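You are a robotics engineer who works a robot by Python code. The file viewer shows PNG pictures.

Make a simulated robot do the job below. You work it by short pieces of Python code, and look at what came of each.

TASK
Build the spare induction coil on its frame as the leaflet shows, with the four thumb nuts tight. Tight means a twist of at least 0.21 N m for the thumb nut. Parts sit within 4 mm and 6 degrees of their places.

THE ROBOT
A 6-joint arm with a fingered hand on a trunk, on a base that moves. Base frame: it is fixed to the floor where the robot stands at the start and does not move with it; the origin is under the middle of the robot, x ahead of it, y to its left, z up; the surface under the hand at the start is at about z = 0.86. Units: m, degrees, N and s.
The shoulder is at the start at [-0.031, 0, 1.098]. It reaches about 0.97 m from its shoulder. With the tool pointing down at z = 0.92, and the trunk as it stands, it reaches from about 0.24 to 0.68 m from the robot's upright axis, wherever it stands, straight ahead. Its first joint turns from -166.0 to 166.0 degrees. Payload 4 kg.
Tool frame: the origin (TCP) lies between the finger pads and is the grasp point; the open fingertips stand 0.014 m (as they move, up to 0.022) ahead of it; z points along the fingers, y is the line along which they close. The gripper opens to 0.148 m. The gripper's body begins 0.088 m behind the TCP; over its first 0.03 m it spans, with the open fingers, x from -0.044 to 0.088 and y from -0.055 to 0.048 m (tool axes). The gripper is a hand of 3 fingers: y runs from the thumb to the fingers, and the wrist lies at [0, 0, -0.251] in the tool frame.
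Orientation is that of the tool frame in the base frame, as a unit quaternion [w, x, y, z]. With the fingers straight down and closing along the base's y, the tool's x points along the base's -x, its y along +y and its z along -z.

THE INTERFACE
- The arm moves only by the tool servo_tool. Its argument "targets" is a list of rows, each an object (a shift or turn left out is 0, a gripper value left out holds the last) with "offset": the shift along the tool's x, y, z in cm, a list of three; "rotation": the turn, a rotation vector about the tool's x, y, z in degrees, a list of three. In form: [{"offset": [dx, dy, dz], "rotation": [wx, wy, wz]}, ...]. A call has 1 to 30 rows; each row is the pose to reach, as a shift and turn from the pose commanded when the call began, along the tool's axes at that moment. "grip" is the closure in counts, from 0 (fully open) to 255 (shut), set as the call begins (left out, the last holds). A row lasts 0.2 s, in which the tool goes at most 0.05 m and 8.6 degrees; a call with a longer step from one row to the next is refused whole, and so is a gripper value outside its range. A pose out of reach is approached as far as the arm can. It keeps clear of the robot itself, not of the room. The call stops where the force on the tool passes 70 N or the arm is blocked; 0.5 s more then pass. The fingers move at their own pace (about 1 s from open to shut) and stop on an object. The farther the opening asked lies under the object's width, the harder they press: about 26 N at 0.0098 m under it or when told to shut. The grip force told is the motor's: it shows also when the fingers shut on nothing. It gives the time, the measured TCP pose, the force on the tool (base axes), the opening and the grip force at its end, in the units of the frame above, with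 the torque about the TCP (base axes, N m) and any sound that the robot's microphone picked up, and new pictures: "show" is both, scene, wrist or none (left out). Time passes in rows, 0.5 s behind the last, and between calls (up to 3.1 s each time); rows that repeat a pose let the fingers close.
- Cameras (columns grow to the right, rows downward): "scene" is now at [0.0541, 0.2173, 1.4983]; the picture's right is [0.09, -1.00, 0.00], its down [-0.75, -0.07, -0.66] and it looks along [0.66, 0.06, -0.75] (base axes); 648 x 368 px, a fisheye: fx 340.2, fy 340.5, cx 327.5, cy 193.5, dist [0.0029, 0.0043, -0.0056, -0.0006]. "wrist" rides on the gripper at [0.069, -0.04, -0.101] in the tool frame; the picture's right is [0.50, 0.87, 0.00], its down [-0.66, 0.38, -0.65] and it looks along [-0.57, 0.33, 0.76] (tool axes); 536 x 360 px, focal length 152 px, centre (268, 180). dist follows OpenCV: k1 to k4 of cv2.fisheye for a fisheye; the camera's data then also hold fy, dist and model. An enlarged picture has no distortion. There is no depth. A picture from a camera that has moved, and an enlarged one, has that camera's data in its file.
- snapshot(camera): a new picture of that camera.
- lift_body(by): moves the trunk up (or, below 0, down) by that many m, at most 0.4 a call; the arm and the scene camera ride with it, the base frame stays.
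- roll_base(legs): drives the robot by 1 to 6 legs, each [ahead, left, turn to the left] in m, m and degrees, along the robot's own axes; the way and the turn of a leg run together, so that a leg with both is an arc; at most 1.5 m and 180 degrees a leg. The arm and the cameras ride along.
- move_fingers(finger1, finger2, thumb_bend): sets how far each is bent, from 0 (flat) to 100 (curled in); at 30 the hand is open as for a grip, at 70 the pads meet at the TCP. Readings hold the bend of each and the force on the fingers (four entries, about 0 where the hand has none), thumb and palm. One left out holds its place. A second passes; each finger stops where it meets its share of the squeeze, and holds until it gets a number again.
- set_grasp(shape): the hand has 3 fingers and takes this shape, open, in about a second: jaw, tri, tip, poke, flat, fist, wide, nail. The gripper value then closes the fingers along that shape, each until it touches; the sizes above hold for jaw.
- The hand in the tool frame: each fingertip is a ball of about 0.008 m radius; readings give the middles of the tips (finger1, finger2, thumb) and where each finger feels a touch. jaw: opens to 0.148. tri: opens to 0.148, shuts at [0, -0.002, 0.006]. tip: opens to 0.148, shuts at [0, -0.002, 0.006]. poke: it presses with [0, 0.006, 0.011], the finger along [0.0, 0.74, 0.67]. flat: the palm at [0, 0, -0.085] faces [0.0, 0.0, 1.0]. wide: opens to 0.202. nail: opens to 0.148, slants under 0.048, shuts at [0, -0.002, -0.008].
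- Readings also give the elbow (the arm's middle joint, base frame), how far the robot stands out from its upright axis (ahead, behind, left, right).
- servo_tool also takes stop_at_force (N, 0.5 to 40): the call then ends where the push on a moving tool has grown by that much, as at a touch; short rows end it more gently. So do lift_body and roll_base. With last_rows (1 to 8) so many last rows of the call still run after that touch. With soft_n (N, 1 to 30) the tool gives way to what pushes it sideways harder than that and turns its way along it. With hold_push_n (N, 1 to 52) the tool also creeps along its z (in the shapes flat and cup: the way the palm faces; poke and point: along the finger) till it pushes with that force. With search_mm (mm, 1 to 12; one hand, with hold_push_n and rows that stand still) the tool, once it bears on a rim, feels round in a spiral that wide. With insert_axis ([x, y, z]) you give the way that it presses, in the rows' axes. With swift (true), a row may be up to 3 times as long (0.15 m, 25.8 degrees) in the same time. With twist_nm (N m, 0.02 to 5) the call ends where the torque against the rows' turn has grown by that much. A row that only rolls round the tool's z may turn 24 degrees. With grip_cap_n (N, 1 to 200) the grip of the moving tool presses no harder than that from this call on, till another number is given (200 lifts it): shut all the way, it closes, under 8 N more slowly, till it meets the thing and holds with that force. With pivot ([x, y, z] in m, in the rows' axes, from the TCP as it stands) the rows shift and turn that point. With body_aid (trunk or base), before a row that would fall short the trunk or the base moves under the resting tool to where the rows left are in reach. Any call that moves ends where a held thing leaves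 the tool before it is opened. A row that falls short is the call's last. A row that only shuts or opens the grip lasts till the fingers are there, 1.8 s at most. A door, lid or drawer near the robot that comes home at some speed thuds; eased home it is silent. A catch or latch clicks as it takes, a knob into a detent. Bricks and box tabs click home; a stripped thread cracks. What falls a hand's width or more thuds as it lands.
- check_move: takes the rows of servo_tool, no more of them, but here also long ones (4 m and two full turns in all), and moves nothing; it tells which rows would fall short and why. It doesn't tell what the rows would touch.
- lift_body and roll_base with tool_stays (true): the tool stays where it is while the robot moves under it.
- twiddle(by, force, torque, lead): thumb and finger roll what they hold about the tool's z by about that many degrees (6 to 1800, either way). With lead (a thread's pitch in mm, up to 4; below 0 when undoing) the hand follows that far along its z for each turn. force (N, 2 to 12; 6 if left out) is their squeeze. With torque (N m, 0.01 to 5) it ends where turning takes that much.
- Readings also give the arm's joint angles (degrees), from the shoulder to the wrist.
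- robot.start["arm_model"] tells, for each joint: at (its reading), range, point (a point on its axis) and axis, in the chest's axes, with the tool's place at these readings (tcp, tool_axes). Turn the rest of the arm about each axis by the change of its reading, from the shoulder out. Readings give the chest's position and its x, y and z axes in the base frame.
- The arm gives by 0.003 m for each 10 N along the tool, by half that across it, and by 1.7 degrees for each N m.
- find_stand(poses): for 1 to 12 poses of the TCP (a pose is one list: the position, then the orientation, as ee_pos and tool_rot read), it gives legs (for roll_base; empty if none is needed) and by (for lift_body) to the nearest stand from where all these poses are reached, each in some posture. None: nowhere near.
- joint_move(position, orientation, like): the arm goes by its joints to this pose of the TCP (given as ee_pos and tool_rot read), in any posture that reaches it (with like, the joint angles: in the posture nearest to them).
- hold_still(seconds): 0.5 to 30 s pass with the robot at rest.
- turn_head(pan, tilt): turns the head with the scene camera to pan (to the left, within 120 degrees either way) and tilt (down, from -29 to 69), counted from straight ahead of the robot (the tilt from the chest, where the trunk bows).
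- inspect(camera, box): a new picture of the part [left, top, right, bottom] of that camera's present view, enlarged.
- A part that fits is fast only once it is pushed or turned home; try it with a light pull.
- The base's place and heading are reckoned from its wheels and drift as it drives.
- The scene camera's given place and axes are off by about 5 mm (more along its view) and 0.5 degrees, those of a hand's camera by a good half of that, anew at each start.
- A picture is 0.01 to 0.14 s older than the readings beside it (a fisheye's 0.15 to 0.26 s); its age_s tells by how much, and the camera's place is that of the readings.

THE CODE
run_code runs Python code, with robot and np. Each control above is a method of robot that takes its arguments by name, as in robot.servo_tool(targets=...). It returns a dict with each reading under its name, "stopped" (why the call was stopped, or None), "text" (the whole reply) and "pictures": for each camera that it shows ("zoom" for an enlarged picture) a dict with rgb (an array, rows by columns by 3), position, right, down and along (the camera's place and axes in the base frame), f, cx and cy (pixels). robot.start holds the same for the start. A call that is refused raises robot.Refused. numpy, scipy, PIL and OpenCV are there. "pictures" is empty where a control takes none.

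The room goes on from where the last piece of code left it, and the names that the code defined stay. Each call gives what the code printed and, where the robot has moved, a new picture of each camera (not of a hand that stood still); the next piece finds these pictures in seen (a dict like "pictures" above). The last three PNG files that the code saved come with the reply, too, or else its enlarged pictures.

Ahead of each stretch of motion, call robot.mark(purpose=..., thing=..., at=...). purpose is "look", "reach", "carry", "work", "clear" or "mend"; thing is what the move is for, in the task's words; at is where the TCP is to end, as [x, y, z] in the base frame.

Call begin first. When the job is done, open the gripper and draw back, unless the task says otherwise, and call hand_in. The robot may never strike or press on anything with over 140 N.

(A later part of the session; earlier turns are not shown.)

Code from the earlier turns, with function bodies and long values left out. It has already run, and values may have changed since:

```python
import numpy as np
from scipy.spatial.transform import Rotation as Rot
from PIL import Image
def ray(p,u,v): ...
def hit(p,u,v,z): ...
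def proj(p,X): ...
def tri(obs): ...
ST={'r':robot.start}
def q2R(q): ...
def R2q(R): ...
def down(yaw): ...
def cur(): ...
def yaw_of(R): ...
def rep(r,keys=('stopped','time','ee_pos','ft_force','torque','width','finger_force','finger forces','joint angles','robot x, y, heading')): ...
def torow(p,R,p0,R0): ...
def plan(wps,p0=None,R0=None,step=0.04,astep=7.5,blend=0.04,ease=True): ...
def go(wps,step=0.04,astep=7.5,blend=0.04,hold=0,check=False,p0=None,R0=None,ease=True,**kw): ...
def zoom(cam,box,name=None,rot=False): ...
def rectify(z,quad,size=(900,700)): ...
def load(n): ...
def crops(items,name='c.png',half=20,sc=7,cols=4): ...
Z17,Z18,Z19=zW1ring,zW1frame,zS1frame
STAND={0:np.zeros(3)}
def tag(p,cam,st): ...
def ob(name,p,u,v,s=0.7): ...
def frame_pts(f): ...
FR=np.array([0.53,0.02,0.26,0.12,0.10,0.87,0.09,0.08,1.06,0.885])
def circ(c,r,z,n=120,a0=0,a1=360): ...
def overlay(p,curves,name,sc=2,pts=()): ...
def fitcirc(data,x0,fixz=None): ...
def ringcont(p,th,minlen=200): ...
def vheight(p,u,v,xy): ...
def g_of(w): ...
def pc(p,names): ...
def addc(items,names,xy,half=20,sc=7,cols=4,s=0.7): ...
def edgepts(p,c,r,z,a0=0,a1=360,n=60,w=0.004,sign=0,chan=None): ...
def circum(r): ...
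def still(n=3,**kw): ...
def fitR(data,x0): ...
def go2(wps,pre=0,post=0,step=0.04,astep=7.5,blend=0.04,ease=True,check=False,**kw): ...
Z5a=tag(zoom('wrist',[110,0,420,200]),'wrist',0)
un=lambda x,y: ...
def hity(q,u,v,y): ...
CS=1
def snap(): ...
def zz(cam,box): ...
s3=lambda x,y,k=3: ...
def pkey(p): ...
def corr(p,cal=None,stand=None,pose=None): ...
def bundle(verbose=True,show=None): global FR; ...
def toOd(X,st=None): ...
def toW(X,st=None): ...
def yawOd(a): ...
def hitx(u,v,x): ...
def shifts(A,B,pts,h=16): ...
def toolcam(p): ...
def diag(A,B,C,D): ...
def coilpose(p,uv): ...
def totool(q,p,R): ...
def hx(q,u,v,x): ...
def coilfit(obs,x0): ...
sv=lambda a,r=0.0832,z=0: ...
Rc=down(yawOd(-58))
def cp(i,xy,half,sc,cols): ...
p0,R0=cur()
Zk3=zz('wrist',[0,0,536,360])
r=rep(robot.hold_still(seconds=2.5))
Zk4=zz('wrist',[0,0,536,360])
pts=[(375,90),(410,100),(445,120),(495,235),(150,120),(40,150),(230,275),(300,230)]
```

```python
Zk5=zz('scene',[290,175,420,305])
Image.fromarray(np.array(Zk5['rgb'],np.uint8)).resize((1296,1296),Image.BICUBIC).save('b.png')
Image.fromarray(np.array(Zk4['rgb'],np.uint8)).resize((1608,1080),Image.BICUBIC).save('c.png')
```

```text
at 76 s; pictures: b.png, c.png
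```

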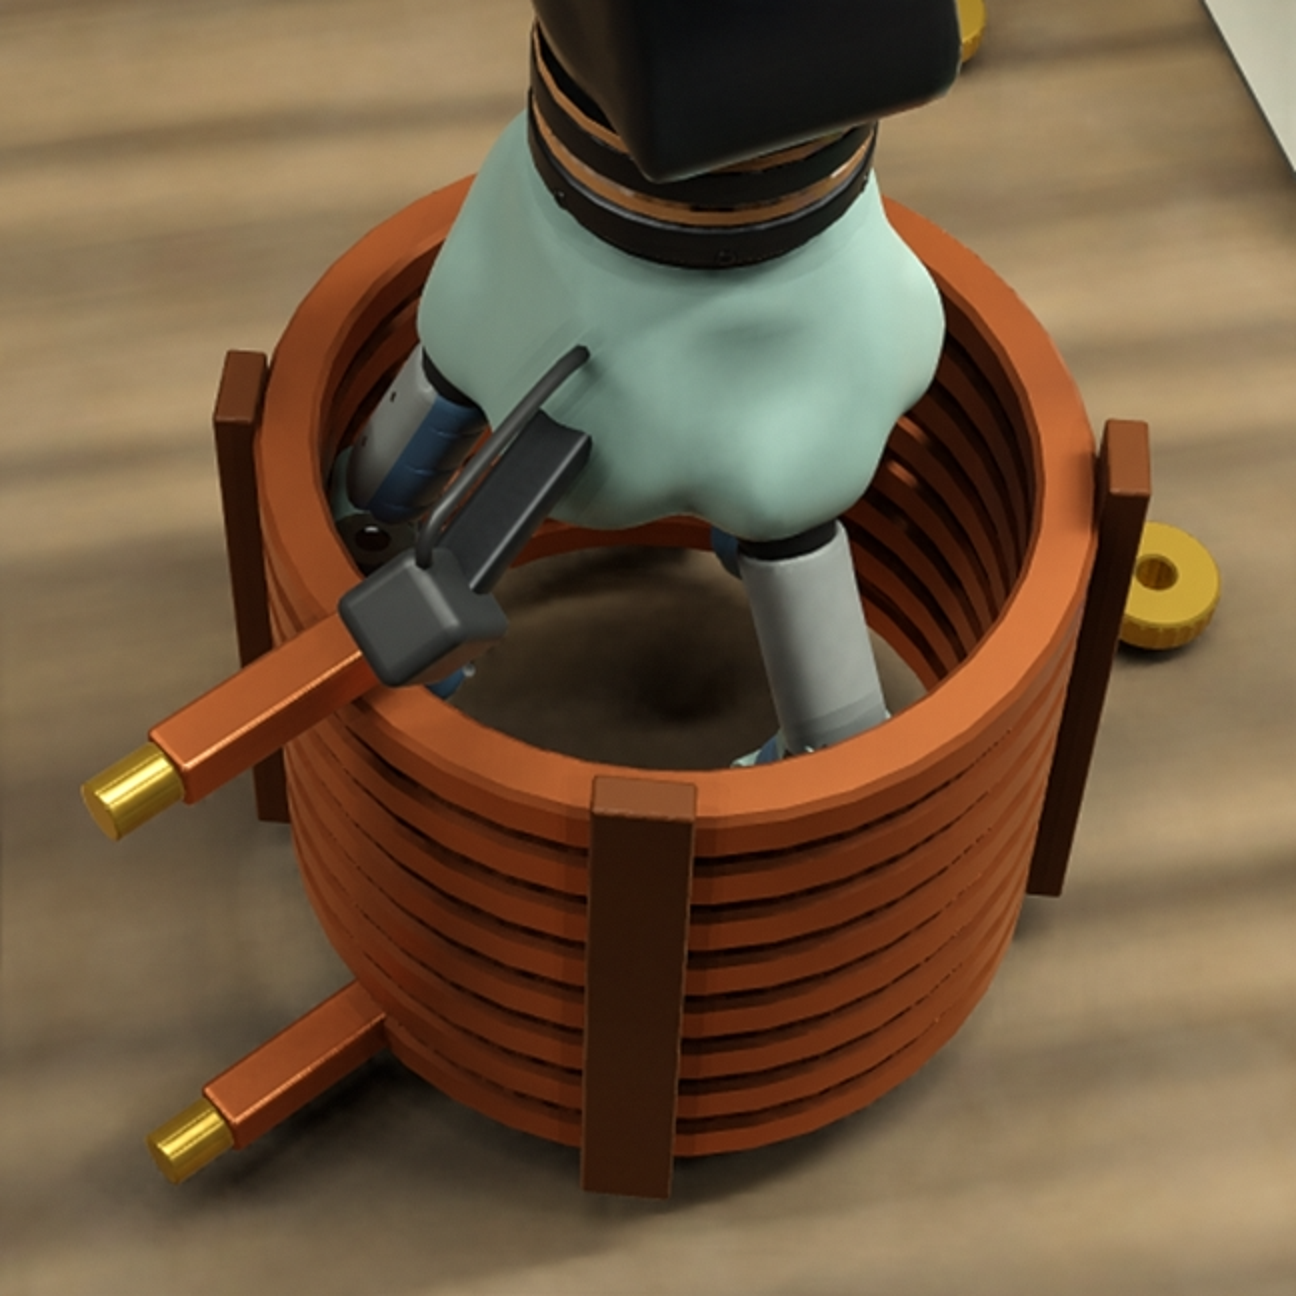

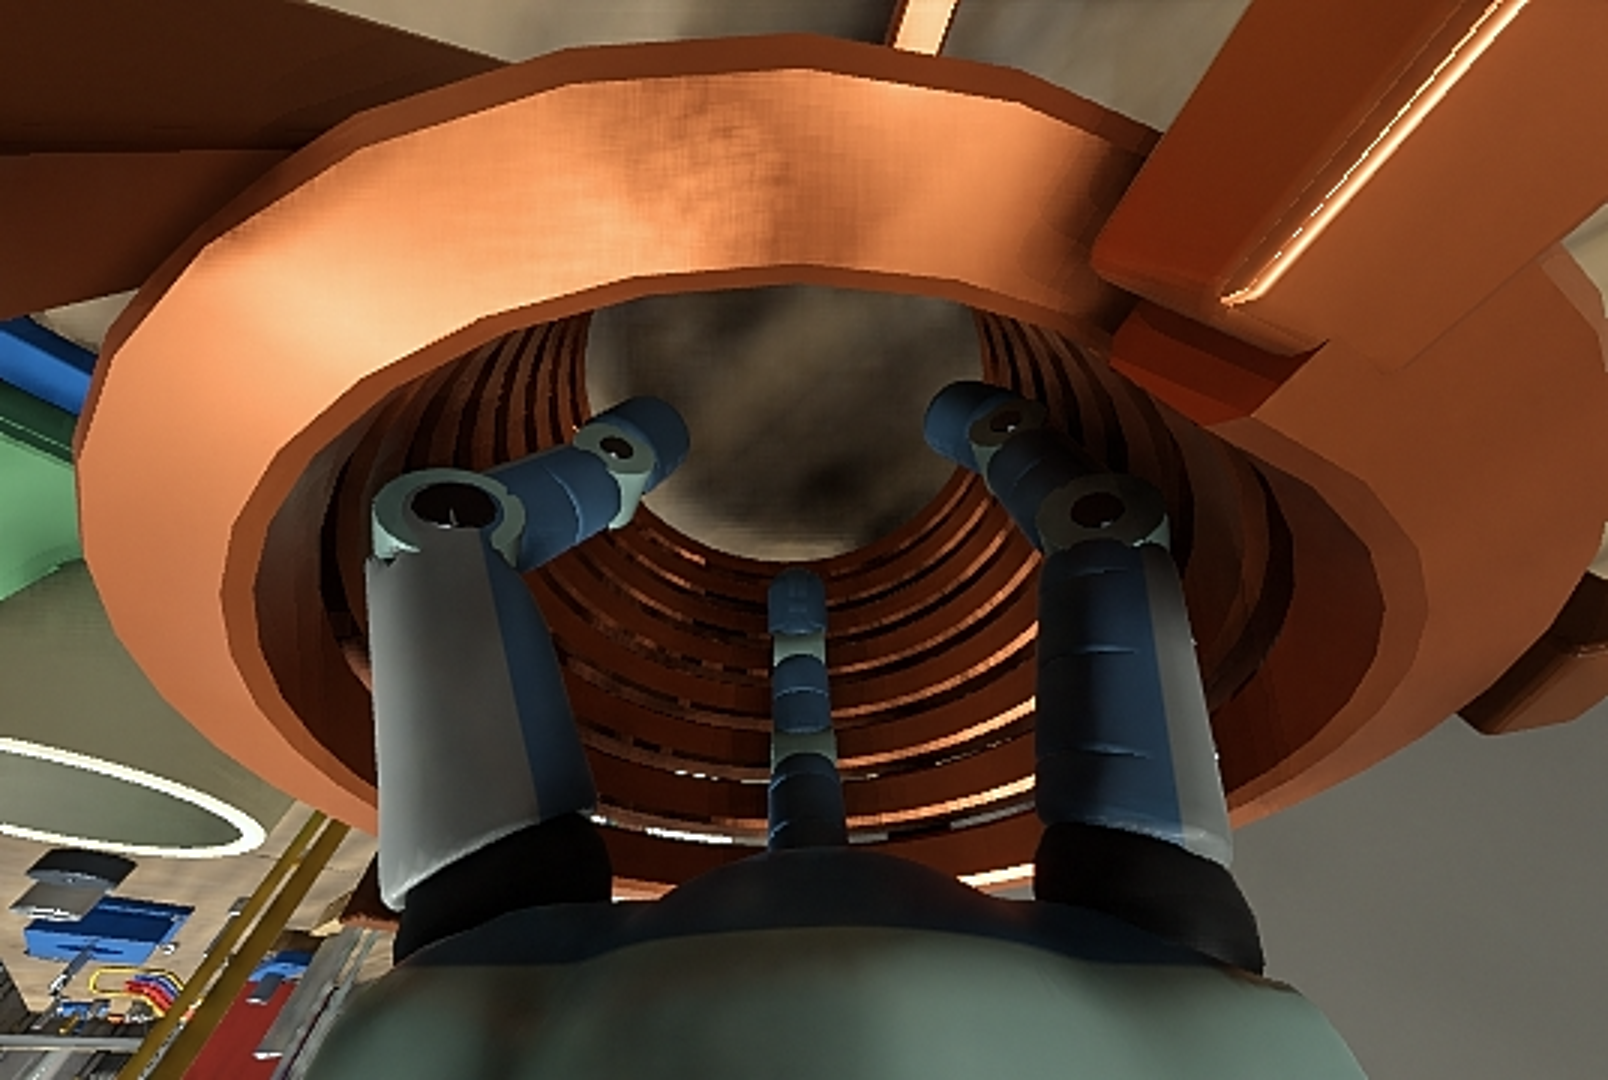

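```python
H=0.139
def svt(a,r,t,z): a=np.radians(a);return [r*np.cos(a)-t*np.sin(a),r*np.sin(a)+t*np.cos(a),z]
ob_=[(Zk5,sv(45),*s3(644,799,2)),(Zk5,sv(135),*s3(1127,457,2)),(Zk5,sv(315),*s3(241,387,2)),(Zk5,sv(45,0.087,-H),*s3(627,1194,2)),(Zk5,svt(135,0.0832,-0.009,-H),*s3(1046,894,2)),(Zk5,svt(315,0.087,0.009,-H),*s3(258,820,2))]
x=coilfit(ob_,[0.547,0.345,1.014,0,0,np.radians(132)])
p0,R0=cur();t=np.array(ST['r']['touch']);A=2*(t[1:,:2]-t[0,:2]);b=(t[1:,:2]**2).sum(1)-(t[0,:2]**2).sum();ct=np.linalg.solve(A,b)
print('touch centre',ct,np.linalg.norm(t[0,:2]-ct),'world',toW(p0+R0.apply(np.r_[ct,-0.044])))
M=Rot.from_rotvec(x[3:]);print('fit at that height',x[:3]+M.apply([0,0,-0.037]),'bottom',x[:3]+M.apply([0,0,-H]))
# wrist: bottom opening
q=corr(Zk4);bp=[(585,345),(590,400),(645,508),(700,545),(790,562),(860,550),(930,507),(982,350)]
for zb in(0.878,0.885):
    P=np.array([hit(q,*s3(*a),zb) for a in bp])[:,:2];A=np.c_[2*P,np.ones(len(P))];s=np.linalg.lstsq(A,(P**2).sum(1),rcond=None)[0];print(zb,s[:2],np.sqrt(s[2]+s[:2]@s[:2]))
```

```text
top centre [0.546  0.349  1.0147] lead az 132.6 axis [0.029 0.038 0.999] res mrad [-0.1  0.1  0.4 -0.3 -0.3 -0.1 -0.   0.  -0.7  0.1  0.6  0.1]
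touch centre [ 0.0016 -0.0067] 0.06839861704904039 world [0.5446 0.3477 0.9766]
fit at that height [0.5449 0.3476 0.9777] bottom [0.5419 0.3437 0.8758]
0.878 [0.546  0.3421] 0.07201042306850464
0.885 [0.5431 0.344 ] 0.06882658418998021
at 76 s; pictures: none, as the robot has not moved
```

```python
def inhand(x):
    p0,R0=cur();Rs=Rot.from_euler('z',-STAND[CS][2])
    return R0.inv().apply(toOd(x[:3])-p0),R0.inv()*Rs*Rot.from_rotvec(x[3:])
def toolfor(ih,posW,yawW):
    Rt=Rot.from_euler('z',yawOd(yawW),degrees=True)*ih[1].inv();return toOd(posW)-Rt.apply(ih[0]),Rt
IH=inhand(x);print(IH[0],IH[1].as_euler('xyz',degrees=True))
FY=np.degrees(FR[2])
W=[toolfor(IH,[0.545,0.335,1.16],145),toolfor(IH,[0.535,0.27,1.245],160),toolfor(IH,[FR[0],FR[1]+0.02,1.245],FY+180),toolfor(IH,[FR[0],FR[1],1.22],FY+180),toolfor(IH,[FR[0],FR[1],0.982+H],FY+180)]
for p,R in W: print(p,yaw_of(R))
go2(W,check=True,step=0.024,astep=5,blend=0.02)
r=go2(W,step=0.024,astep=5,blend=0.02,post=1);print(r['fingertips'])
Zk6=zz('wrist',[0,0,536,360]);print(shifts(Zk4,Zk6,pts,h=12))
```

```text
[ 0.0021 -0.0053 -0.0821] [-177.8574   -0.768   -10.5233]
[0.5515 0.3412 1.0781] -45.59589876464033
[0.5398 0.2776 1.1631] -30.595898764640324
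[0.5166 0.0557 1.1631] 4.9114239571930725
[0.5165 0.0357 1.1381] 4.9114239571930725
[0.5165 0.0357 1.0391] 4.9114239571930725
26 every row is in reach
fingertips at the last pose, as now bent (base frame): [[0.475, 0.052, 1.034], [0.551, 0.054, 1.032], [0.52, -0.01, 1.038]]
stopped: None | time: 82.5 | ee_pos: [0.5184, 0.0341, 1.0434] | ft_force: [-0.5, 0.0, -16.6] | torque: [0.18, 0.0, 0.0] | width: 0.064 | finger_force: 38.8 | finger forces: [20.7, 25.6, 0.0, 0.0, 30.6, 0.0] | joint angles: [18.3, 7.3, 0.0, 106.7, 5.0, 59.7, -116.0] | robot x, y, heading: [0.1215, 0.1587, -0.2] | yaw 5.0 z-axis [-0.028  0.039 -0.999]
    touch : [[0.056, 0.033, -0.0408], [-0.0548, 0.031, -0.0409], [-0.0004, -0.0752, -0.048]]
    joints allow a turn about the tool's z of : [280.0, -50.0]
[[0.0379, 0.0217, 0.012], [-0.0359, 0.0163, 0.0117], [-0.0002, -0.046, 0.0052]]
[(-9, -10, 0.87), (-11, -12, 0.56), (-14, 14, 0.12), (-14, -14, 0.61), (-13, 2, 0.98), (5, -10, 0.89), (-5, 0, 0.85), (-5, -1, 0.77)]
at 83 s; pictures: scene, wrist, 128_zoom.png
```

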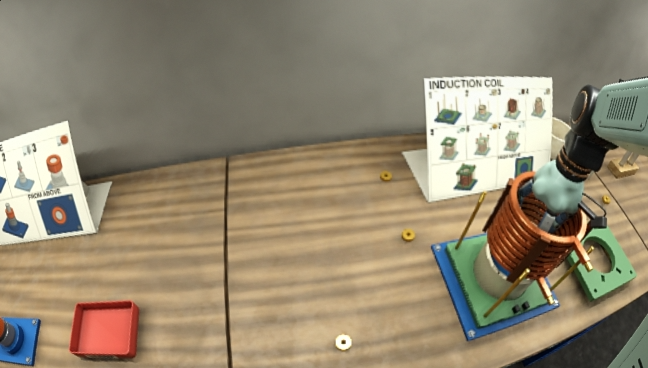

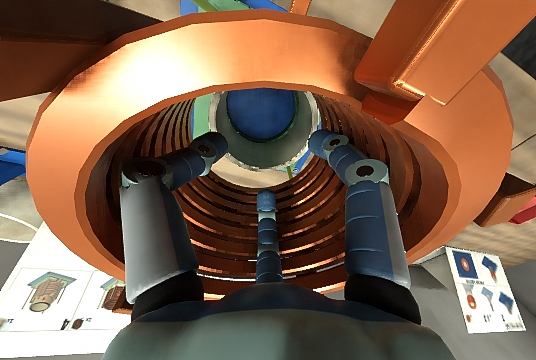

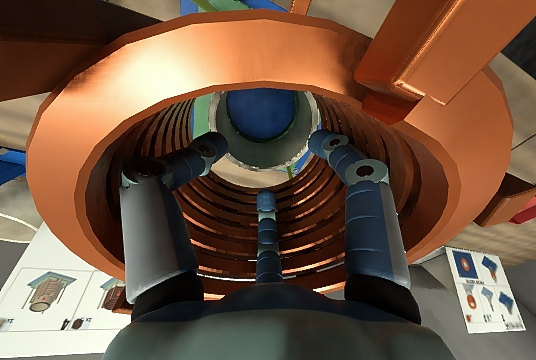

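```python
Zm1=zz('scene',[440,160,620,340]);Zm2=zz('wrist',[185,75,350,200])
Image.fromarray(np.array(Zm1['rgb'],np.uint8)).resize((1296,1296),Image.BICUBIC).save('b.png')
Image.fromarray(np.array(Zm2['rgb'],np.uint8)).resize((1608,1080),Image.BICUBIC).save('c.png')
crops(pc(Zm1,['bNL','bFL','bNR','tNL','tFL','tNR','fNL','fFL']),'a.png')
```

```text
at 83 s; pictures: b.png, c.png, a.png
```

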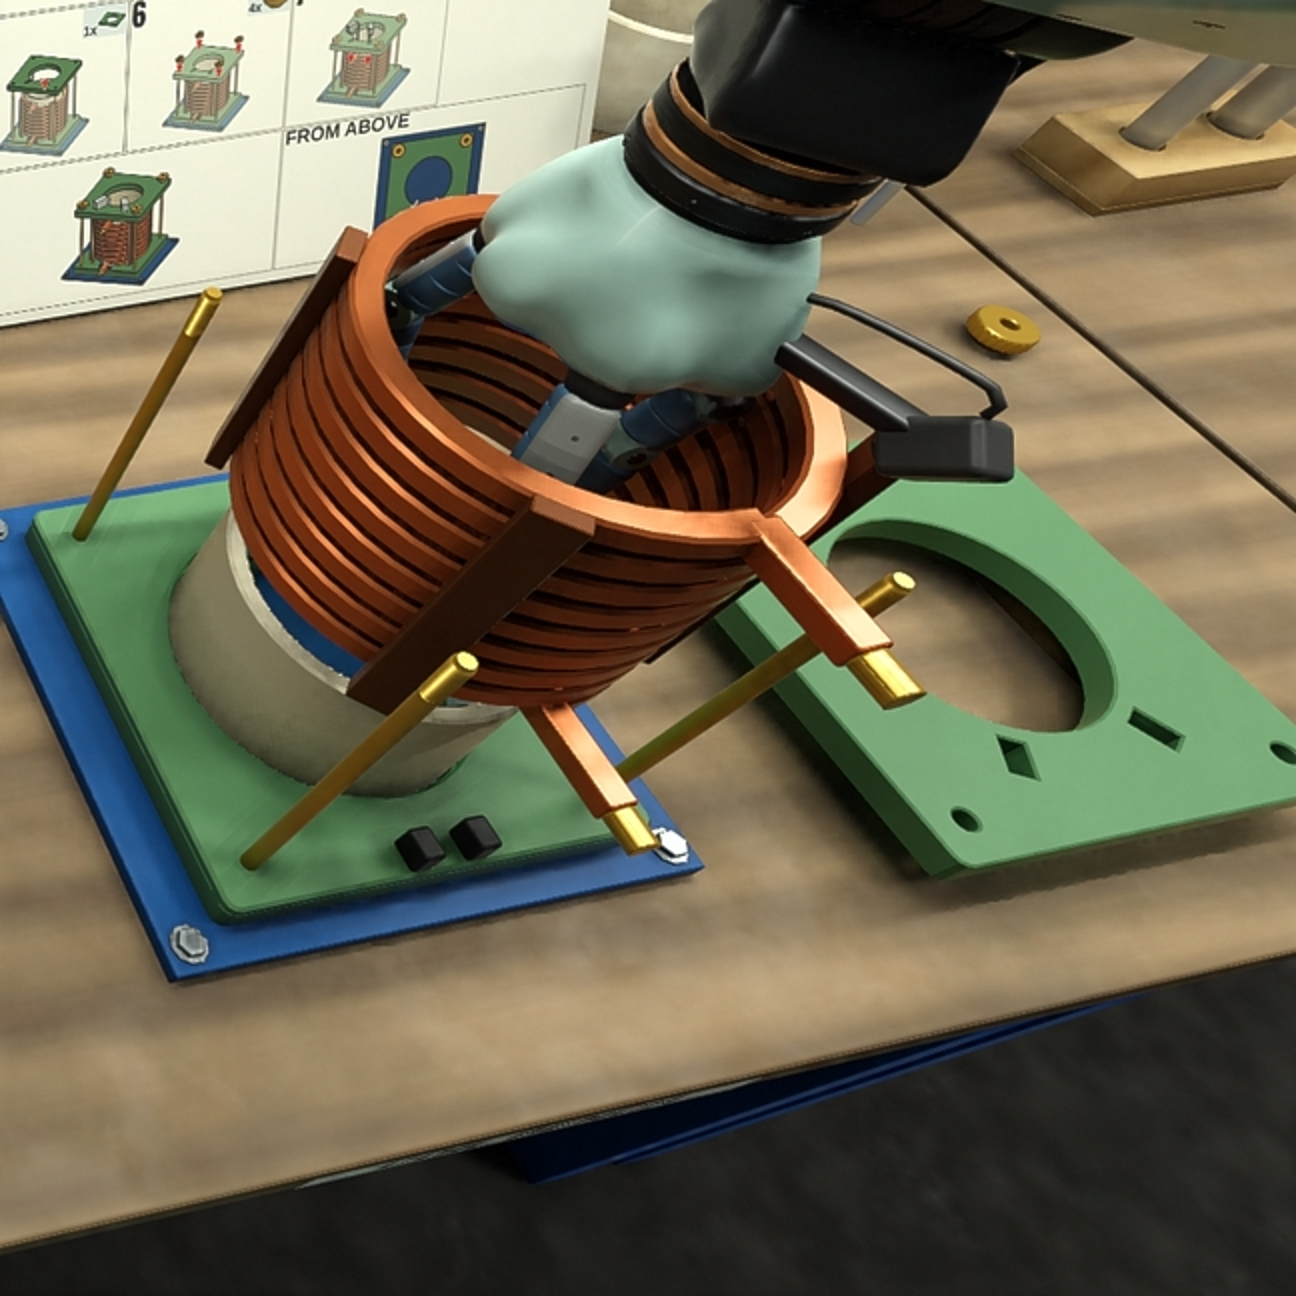

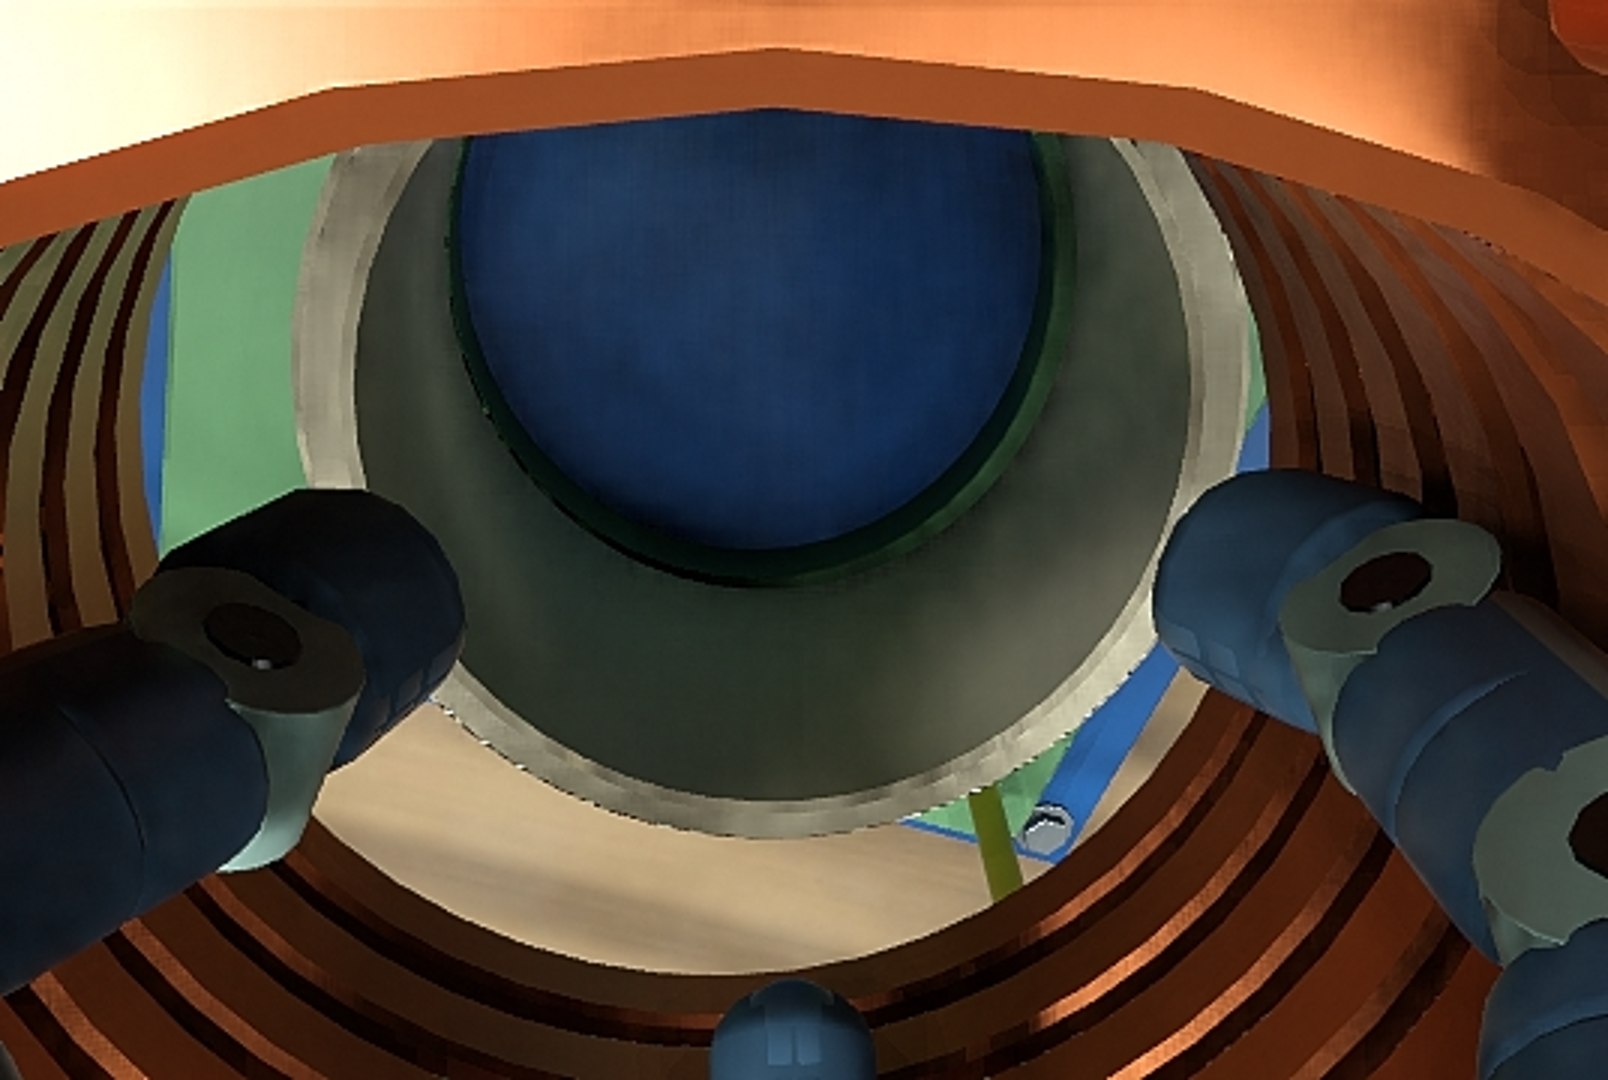

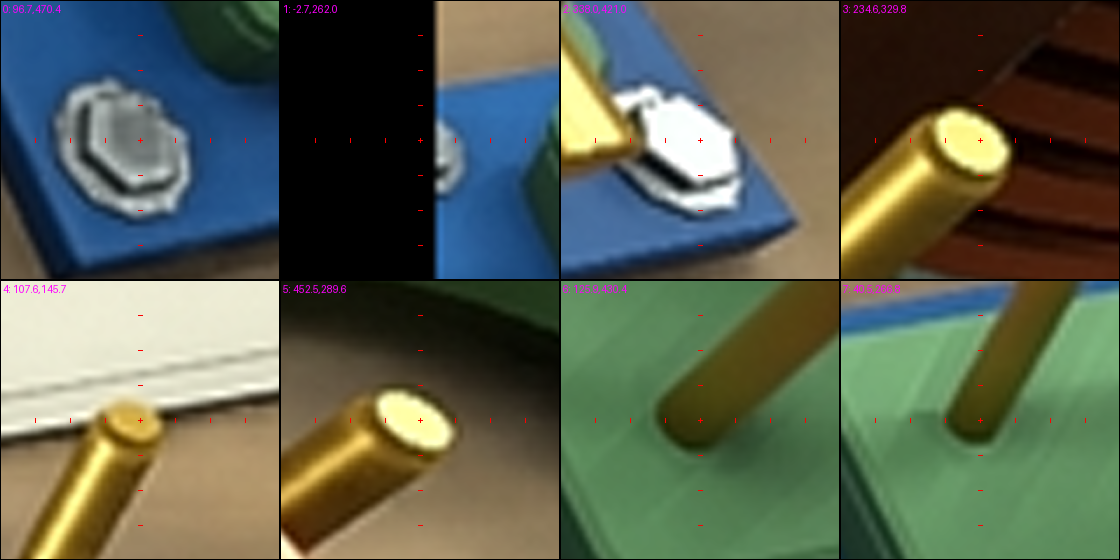

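```python
nm=['bNL','bFL','bNR','tNL','tFL','tNR','fNL','fFL'];it=pc(Zm1,nm)
addc(it,nm,[(129,139),None,(691,139),(971,141),(133,419),(414,420),(688,422,1),(971,422,1)])
ob('bFL',Zm2,*s3(1049,832),1.5)
bundle(show=[])
# lead ends in coil axes from the earlier picture
q=corr(Zk5);M=Rot.from_rotvec(x[3:]);ql=totool(q,x[:3],M)
LU=hity(ql,*s3(165,748,2),0);LL=hity(ql,*s3(218,1105,2),0);print(LU,LL)
ob_=[(Zm1,sv(315),*s3(563,514,2)),(Zm1,sv(315,0.087,-H),*s3(368,705,2)),(Zm1,sv(225),*s3(352,243,2)),(Zm1,svt(225,0.087,0.009,-H),*s3(207,462,2)),(Zm1,LU,*s3(876,645,2)),(Zm1,LL,*s3(620,808,2))]
x2=coilfit(ob_,[FR[0],FR[1],1.125,0,0,np.radians(-164.5)])
M=Rot.from_rotvec(x2[3:]);print('bottom',x2[:3]+M.apply([0,0,-H]),'knuckle level',x2[:3]+M.apply([0,0,-0.037]))
p0,R0=cur();t=np.array(ST['r']['touch']);A=2*(t[1:,:2]-t[0,:2]);b=(t[1:,:2]**2).sum(1)-(t[0,:2]**2).sum();ct=np.linalg.solve(A,b);print('touch centre',toW(p0+R0.apply(np.r_[ct,-0.044])))
q=corr(Zm2);bp=[(185,200),(145,330),(143,480),(320,825),(480,925),(620,968),(760,972),(920,940),(1080,848),(1205,690),(1268,440),(1255,300),(1190,158)]
def fitc(P): A=np.c_[2*P,np.ones(len(P))];s=np.linalg.lstsq(A,(P**2).sum(1),rcond=None)[0];return s[:2],np.sqrt(s[2]+s[:2]@s[:2])
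for zb in(0.988,0.994,1.0): print('opening',zb,fitc(np.array([hit(q,*s3(*a),zb) for a in bp])[:,:2]))
rp=[(428,143),(370,270),(355,380),(365,485),(470,668),(620,768),(780,801),(940,768),(1090,665),(1180,480),(1190,350),(1160,215),(1110,142)]
for zb in(0.963,0.966): print('ring in',zb,fitc(np.array([hit(q,*s3(*a),zb) for a in rp])[:,:2]))
```

```text
cal {'scene': (array([ 0.1 , -0.41, -0.02]), array([ 2.2,  4.5, -0.5])), 'wrist': (array([ 0.07, -0.03,  0.02]), array([-1.2,  0.6, -1.5]))}
frame [0.5171 0.0266 0.2709 0.1039 0.1141 0.8774 0.082  0.0818 1.0759 0.8932] 15.52
stands {0: (array([0., 0.]), np.float64(0.0)), 1: (array([ 0.0003, -0.0024]), np.float64(0.13))}
rms 0.52 [(25, 'tNL', array([-2.8,  0.9])), (81, 'n2', array([1.2, 2.9]))]
[0.1166 0.     0.0012] [ 0.1171  0.     -0.1278]
top centre [0.5188 0.024  1.122 ] lead az -164.7 axis [-0.029  0.02   0.999] res mrad [-1.  -0.4 -1.3  0.7  1.8  0.3 -1.2  0.3 -0.1  0.4  1.7 -1.3]
bottom [0.5227 0.0212 0.9831] knuckle level [0.5198 0.0232 1.085 ]
touch centre [0.5192 0.0237 1.0871]
opening 0.988 (array([0.5267, 0.0241]), np.float64(0.0717038749313282))
opening 0.994 (array([0.5242, 0.0225]), np.float64(0.06900047410885604))
opening 1.0 (array([0.5216, 0.0209]), np.float64(0.06629707328638791))
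ring in 0.963 (array([0.5178, 0.0287]), np.float64(0.05905870772666042))
ring in 0.966 (array([0.5169, 0.0279]), np.float64(0.058096533922313155))
at 83 s; pictures: none, as the robot has not moved
```

```python
p0,R0=cur()
W=[(p0+[-0.0062,0.0052,-0.006],R0),(p0+[-0.0058,0.005,-0.035],R0),(p0+[-0.003,0.0037,-0.068],R0)]
r=go2(W,step=0.005,blend=0.002,stop_at_force=9,ease=False);print(r['fingertips'])
Zn1=zz('scene',[430,180,610,360])
```

```text
stopped: None | time: 86.0 | ee_pos: [0.5134, 0.0385, 0.9783] | ft_force: [-1.5, 0.6, -13.0] | torque: [0.35, 0.3, -0.07] | width: 0.0636 | finger_force: 36.3 | finger forces: [19.6, 24.6, 0.0, 0.0, 28.8, 0.0] | joint angles: [17.5, 12.1, 0.0, 112.2, 5.5, 50.0, -116.3] | robot x, y, heading: [0.1215, 0.1586, -0.2] | yaw 5.1 z-axis [-0.036  0.04  -0.999]
    touch : [[0.0563, 0.0331, -0.041], [-0.0541, 0.0313, -0.041], [0.0002, -0.0766, -0.0484]]
    joints allow a turn about the tool's z of : [280.0, -50.0]
[[0.0372, 0.0218, 0.0105], [-0.0359, 0.0163, 0.0117], [0.0002, -0.0475, 0.0047]]
at 86 s; pictures: scene, wrist, 133_zoom.png
```

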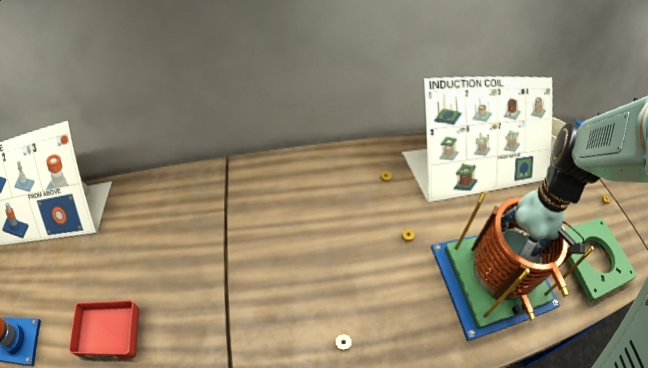

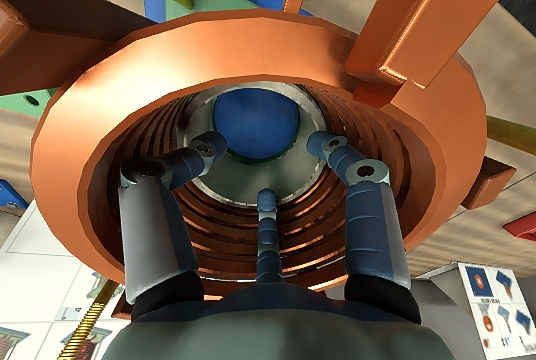

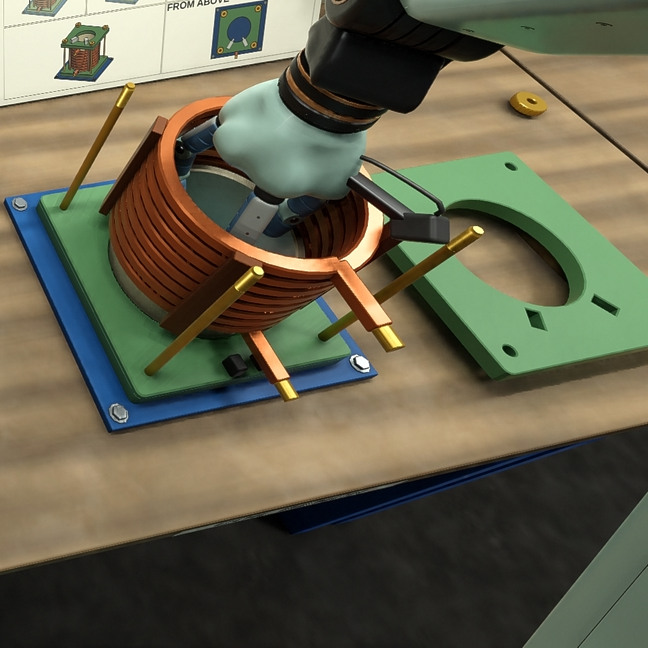

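```python
RF=Rot.from_euler('z',FR[2]);CF=np.r_[FR[:2],0]
toF=lambda X:RF.inv().apply(np.array(X)-CF)
frF=lambda X:RF.apply(np.array(X,float))+CF
q=corr(Z5a)
print('lugs',[toF(hit(q,u,v,0.905)).round(4) for u,v in[(223,23),(247,23),(225,70),(248,70),(288,23),(312,23),(286,70),(309,70)]])
print(tri([(corr(Z19),346,385),(corr(Z5a),235,45)]),tri([(corr(Z19),394,378),(corr(Z5a),299,45)]))
Zn2=zz('scene',[495,270,570,345])
Image.fromarray(np.array(Zn2['rgb'],np.uint8)).resize((1296,1296),Image.BICUBIC).save('b.png')
Image.fromarray(np.array(Zn1['rgb'],np.uint8)).resize((1296,1296),Image.BICUBIC).save('c.png')
```

```text
lugs [array([-0.0963, -0.0171,  0.905 ]), array([-0.0963, -0.0077,  0.905 ]), array([-0.0827, -0.018 ,  0.905 ]), array([-0.0827, -0.0082,  0.905 ]), array([-0.0963,  0.0084,  0.905 ]), array([-0.0963,  0.0178,  0.905 ]), array([-0.0827,  0.008 ,  0.905 ]), array([-0.0827,  0.0178,  0.905 ])]
(array([ 0.4362, -0.0015,  0.889 ]), [0.010959370431931703, 0.010959370431931681]) (array([0.4244, 0.0064, 0.9273]), [0.008709731045425599, 0.008709731045425637])
at 86 s; pictures: b.png, c.png
```

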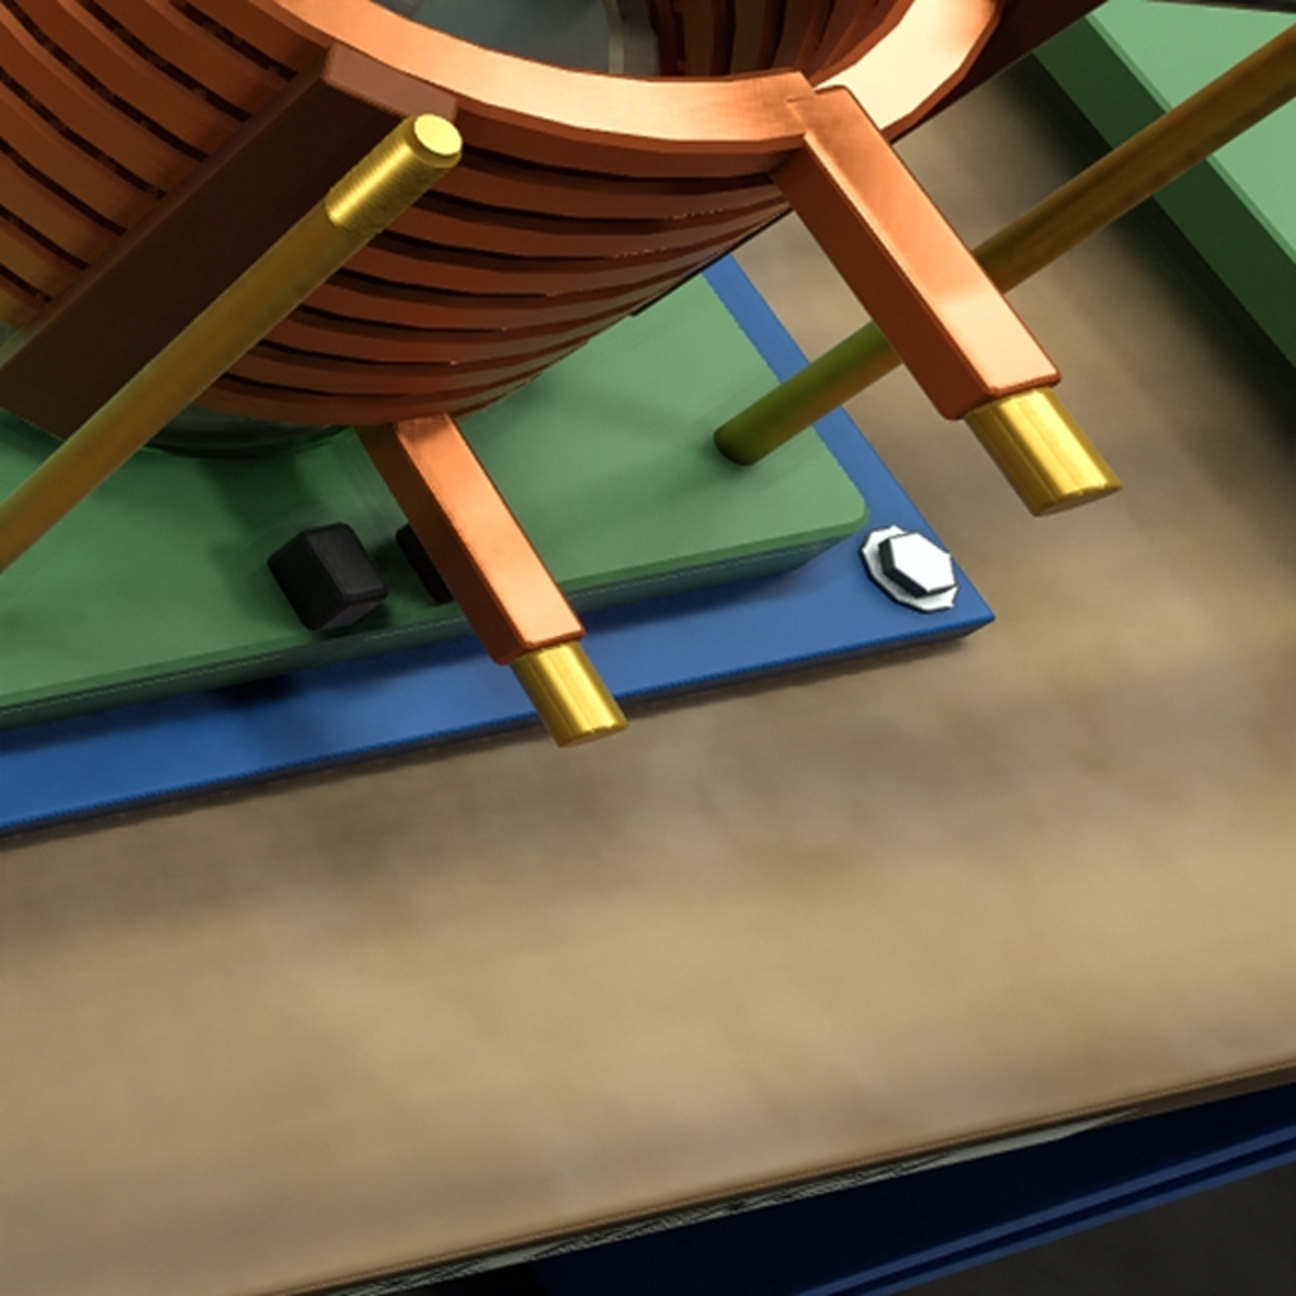

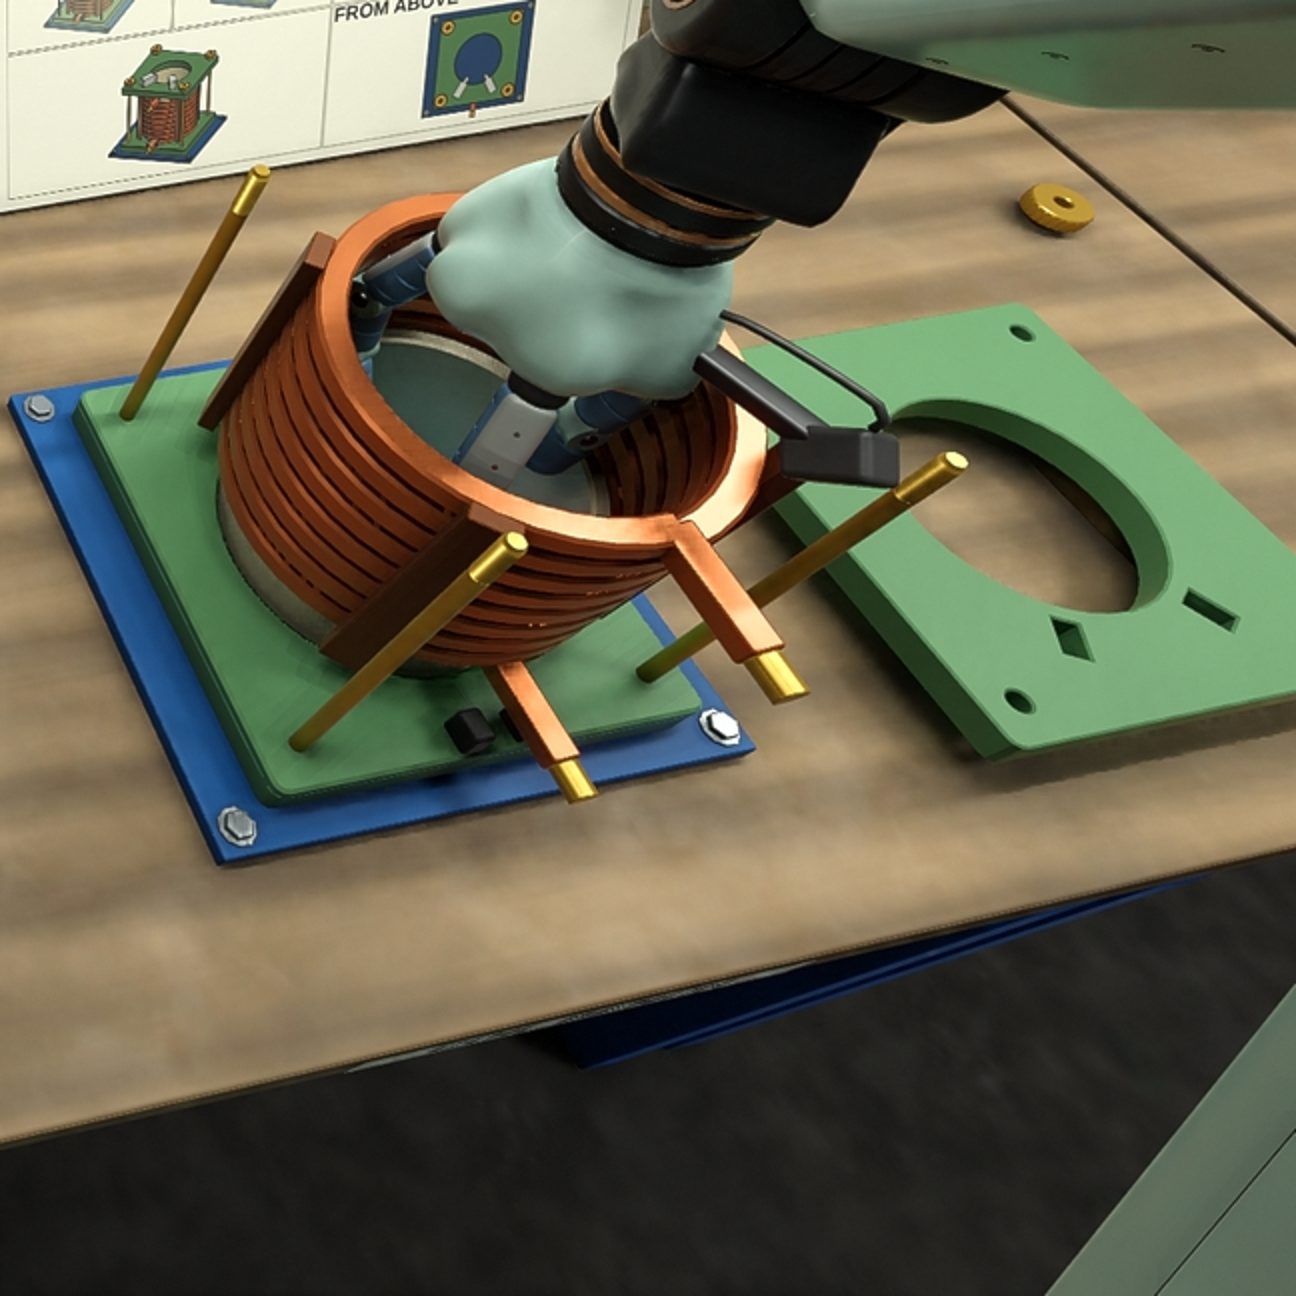

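```python
q=corr(Zn2);qf=totool(q,CF,RF)
print(hx(qf,*s3(554,640,2),-0.117),hx(qf,*s3(1024,386,2),-0.1166))
ob_=[(Zn2,LU,*s3(1024,386,2)),(Zn2,LL,*s3(554,640,2)),(Zn2,svt(315,0.087,-0.009,0),*s3(327,78,2)),(Zn2,svt(315,0.087,0.009,-H),*s3(62,439,2)),(Zn1,sv(225),*s3(322,250,2)),(Zn1,svt(225,0.087,0.009,-H),*s3(199,424,2))]
x3=coilfit(ob_,[FR[0],FR[1],1.057,0,0,np.radians(-164.5)]);M=Rot.from_rotvec(x3[3:])
print('bottom',toF(x3[:3]+M.apply([0,0,-H])),'lead at lugs',toF(x3[:3]+M.apply([0.09,0,LL[2]])),'top',toF(x3[:3]))
```

```text
[-0.117   0.0075  0.937 ] [-0.1166 -0.0143  1.03  ]
top centre [0.5122 0.0278 1.0536] lead az -163.9 axis [-0.077  0.033  0.996] res mrad [ 0.5 -0.5 -1.6 -0.2 -1.5  0.4  2.8  1.2  1.2 -0.2 -1.2 -0.6]
bottom [ 0.0048 -0.0048  0.915 ] lead at lugs [-0.0858 -0.0052  0.9203] top [-0.0044  0.0024  1.0536]
at 86 s; pictures: none, as the robot has not moved
```

```python
p0,R0=cur()
r=go2([(p0+[0.002,0.0,-0.012],R0),(p0+[0.002,0.0,-0.032],R0)],step=0.004,blend=0.002,stop_at_force=11,ease=False);print(r['fingertips'])
Zn3=zz('scene',[480,255,580,355])
```

```text
stopped: stopped in row 4: the force on the tool changed by as much as was asked; the commanded pose now lies on the row's line, as far along as the tool got | time: 87.2 | ee_pos: [0.5148, 0.0368, 0.9753] | ft_force: [-1.9, 0.6, -14.8] | torque: [0.22, 0.38, -0.04] | width: 0.0626 | finger_force: 34.5 | finger forces: [20.1, 21.5, 0.0, 0.0, 28.3, 0.0] | joint angles: [17.3, 12.9, 0.0, 111.6, 5.1, 50.4, -115.7] | robot x, y, heading: [0.1215, 0.1587, -0.2] | yaw 4.8 z-axis [-0.048  0.04  -0.998]
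    touch : [[0.0569, 0.0333, -0.0405], [-0.0539, 0.0315, -0.042], [-0.0003, -0.0761, -0.0485]]
    joints allow a turn about the tool's z of : [290.0, -50.0]
    stopped in row 4 : the force on the tool changed by as much as was asked; the commanded pose now lies on the row's line, as far along as the tool got
[[0.036, 0.0211, 0.0109], [-0.0342, 0.0155, 0.012], [0.0002, -0.0475, 0.0047]]
at 87 s; pictures: scene, wrist, 137_zoom.png
```

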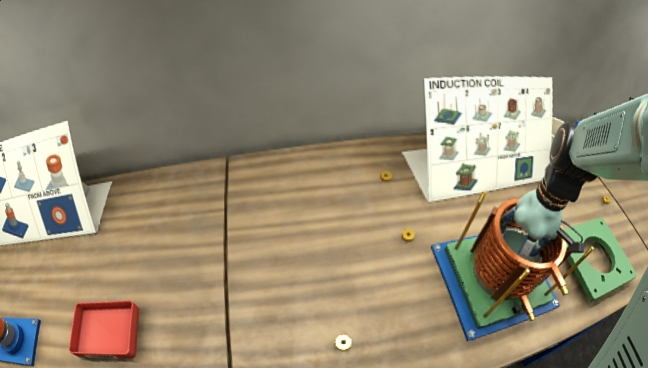

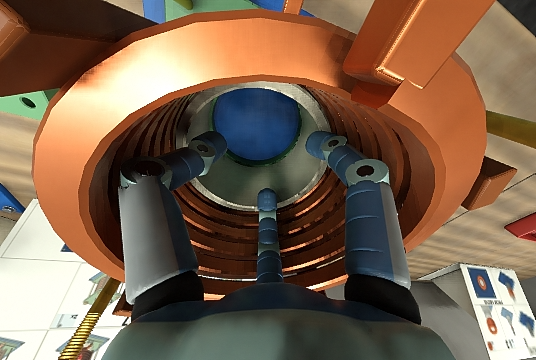

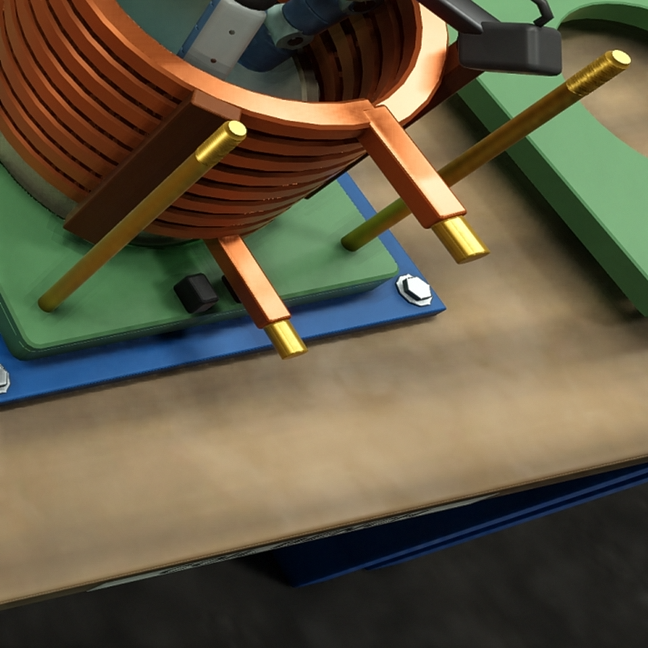

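```python
Zo1=zz('wrist',[165,70,355,230]);Zo2=zz('wrist',[0,0,536,360]);Zo3=zz('scene',[440,185,600,345])
Image.fromarray(np.array(Zo1['rgb'],np.uint8)).resize((1608,1080),Image.BICUBIC).save('a.png')
Image.fromarray(np.clip(255*(np.array(Zo2['rgb'])/255.)**0.6,0,255).astype(np.uint8)).resize((1608,1080),Image.BICUBIC).save('b.png')
Image.fromarray(np.clip(255*(np.array(Zo3['rgb'])/255.)**0.7,0,255).astype(np.uint8)).resize((1296,1296),Image.BICUBIC).save('c.png')
```

```text
at 87 s; pictures: a.png, b.png, c.png
```

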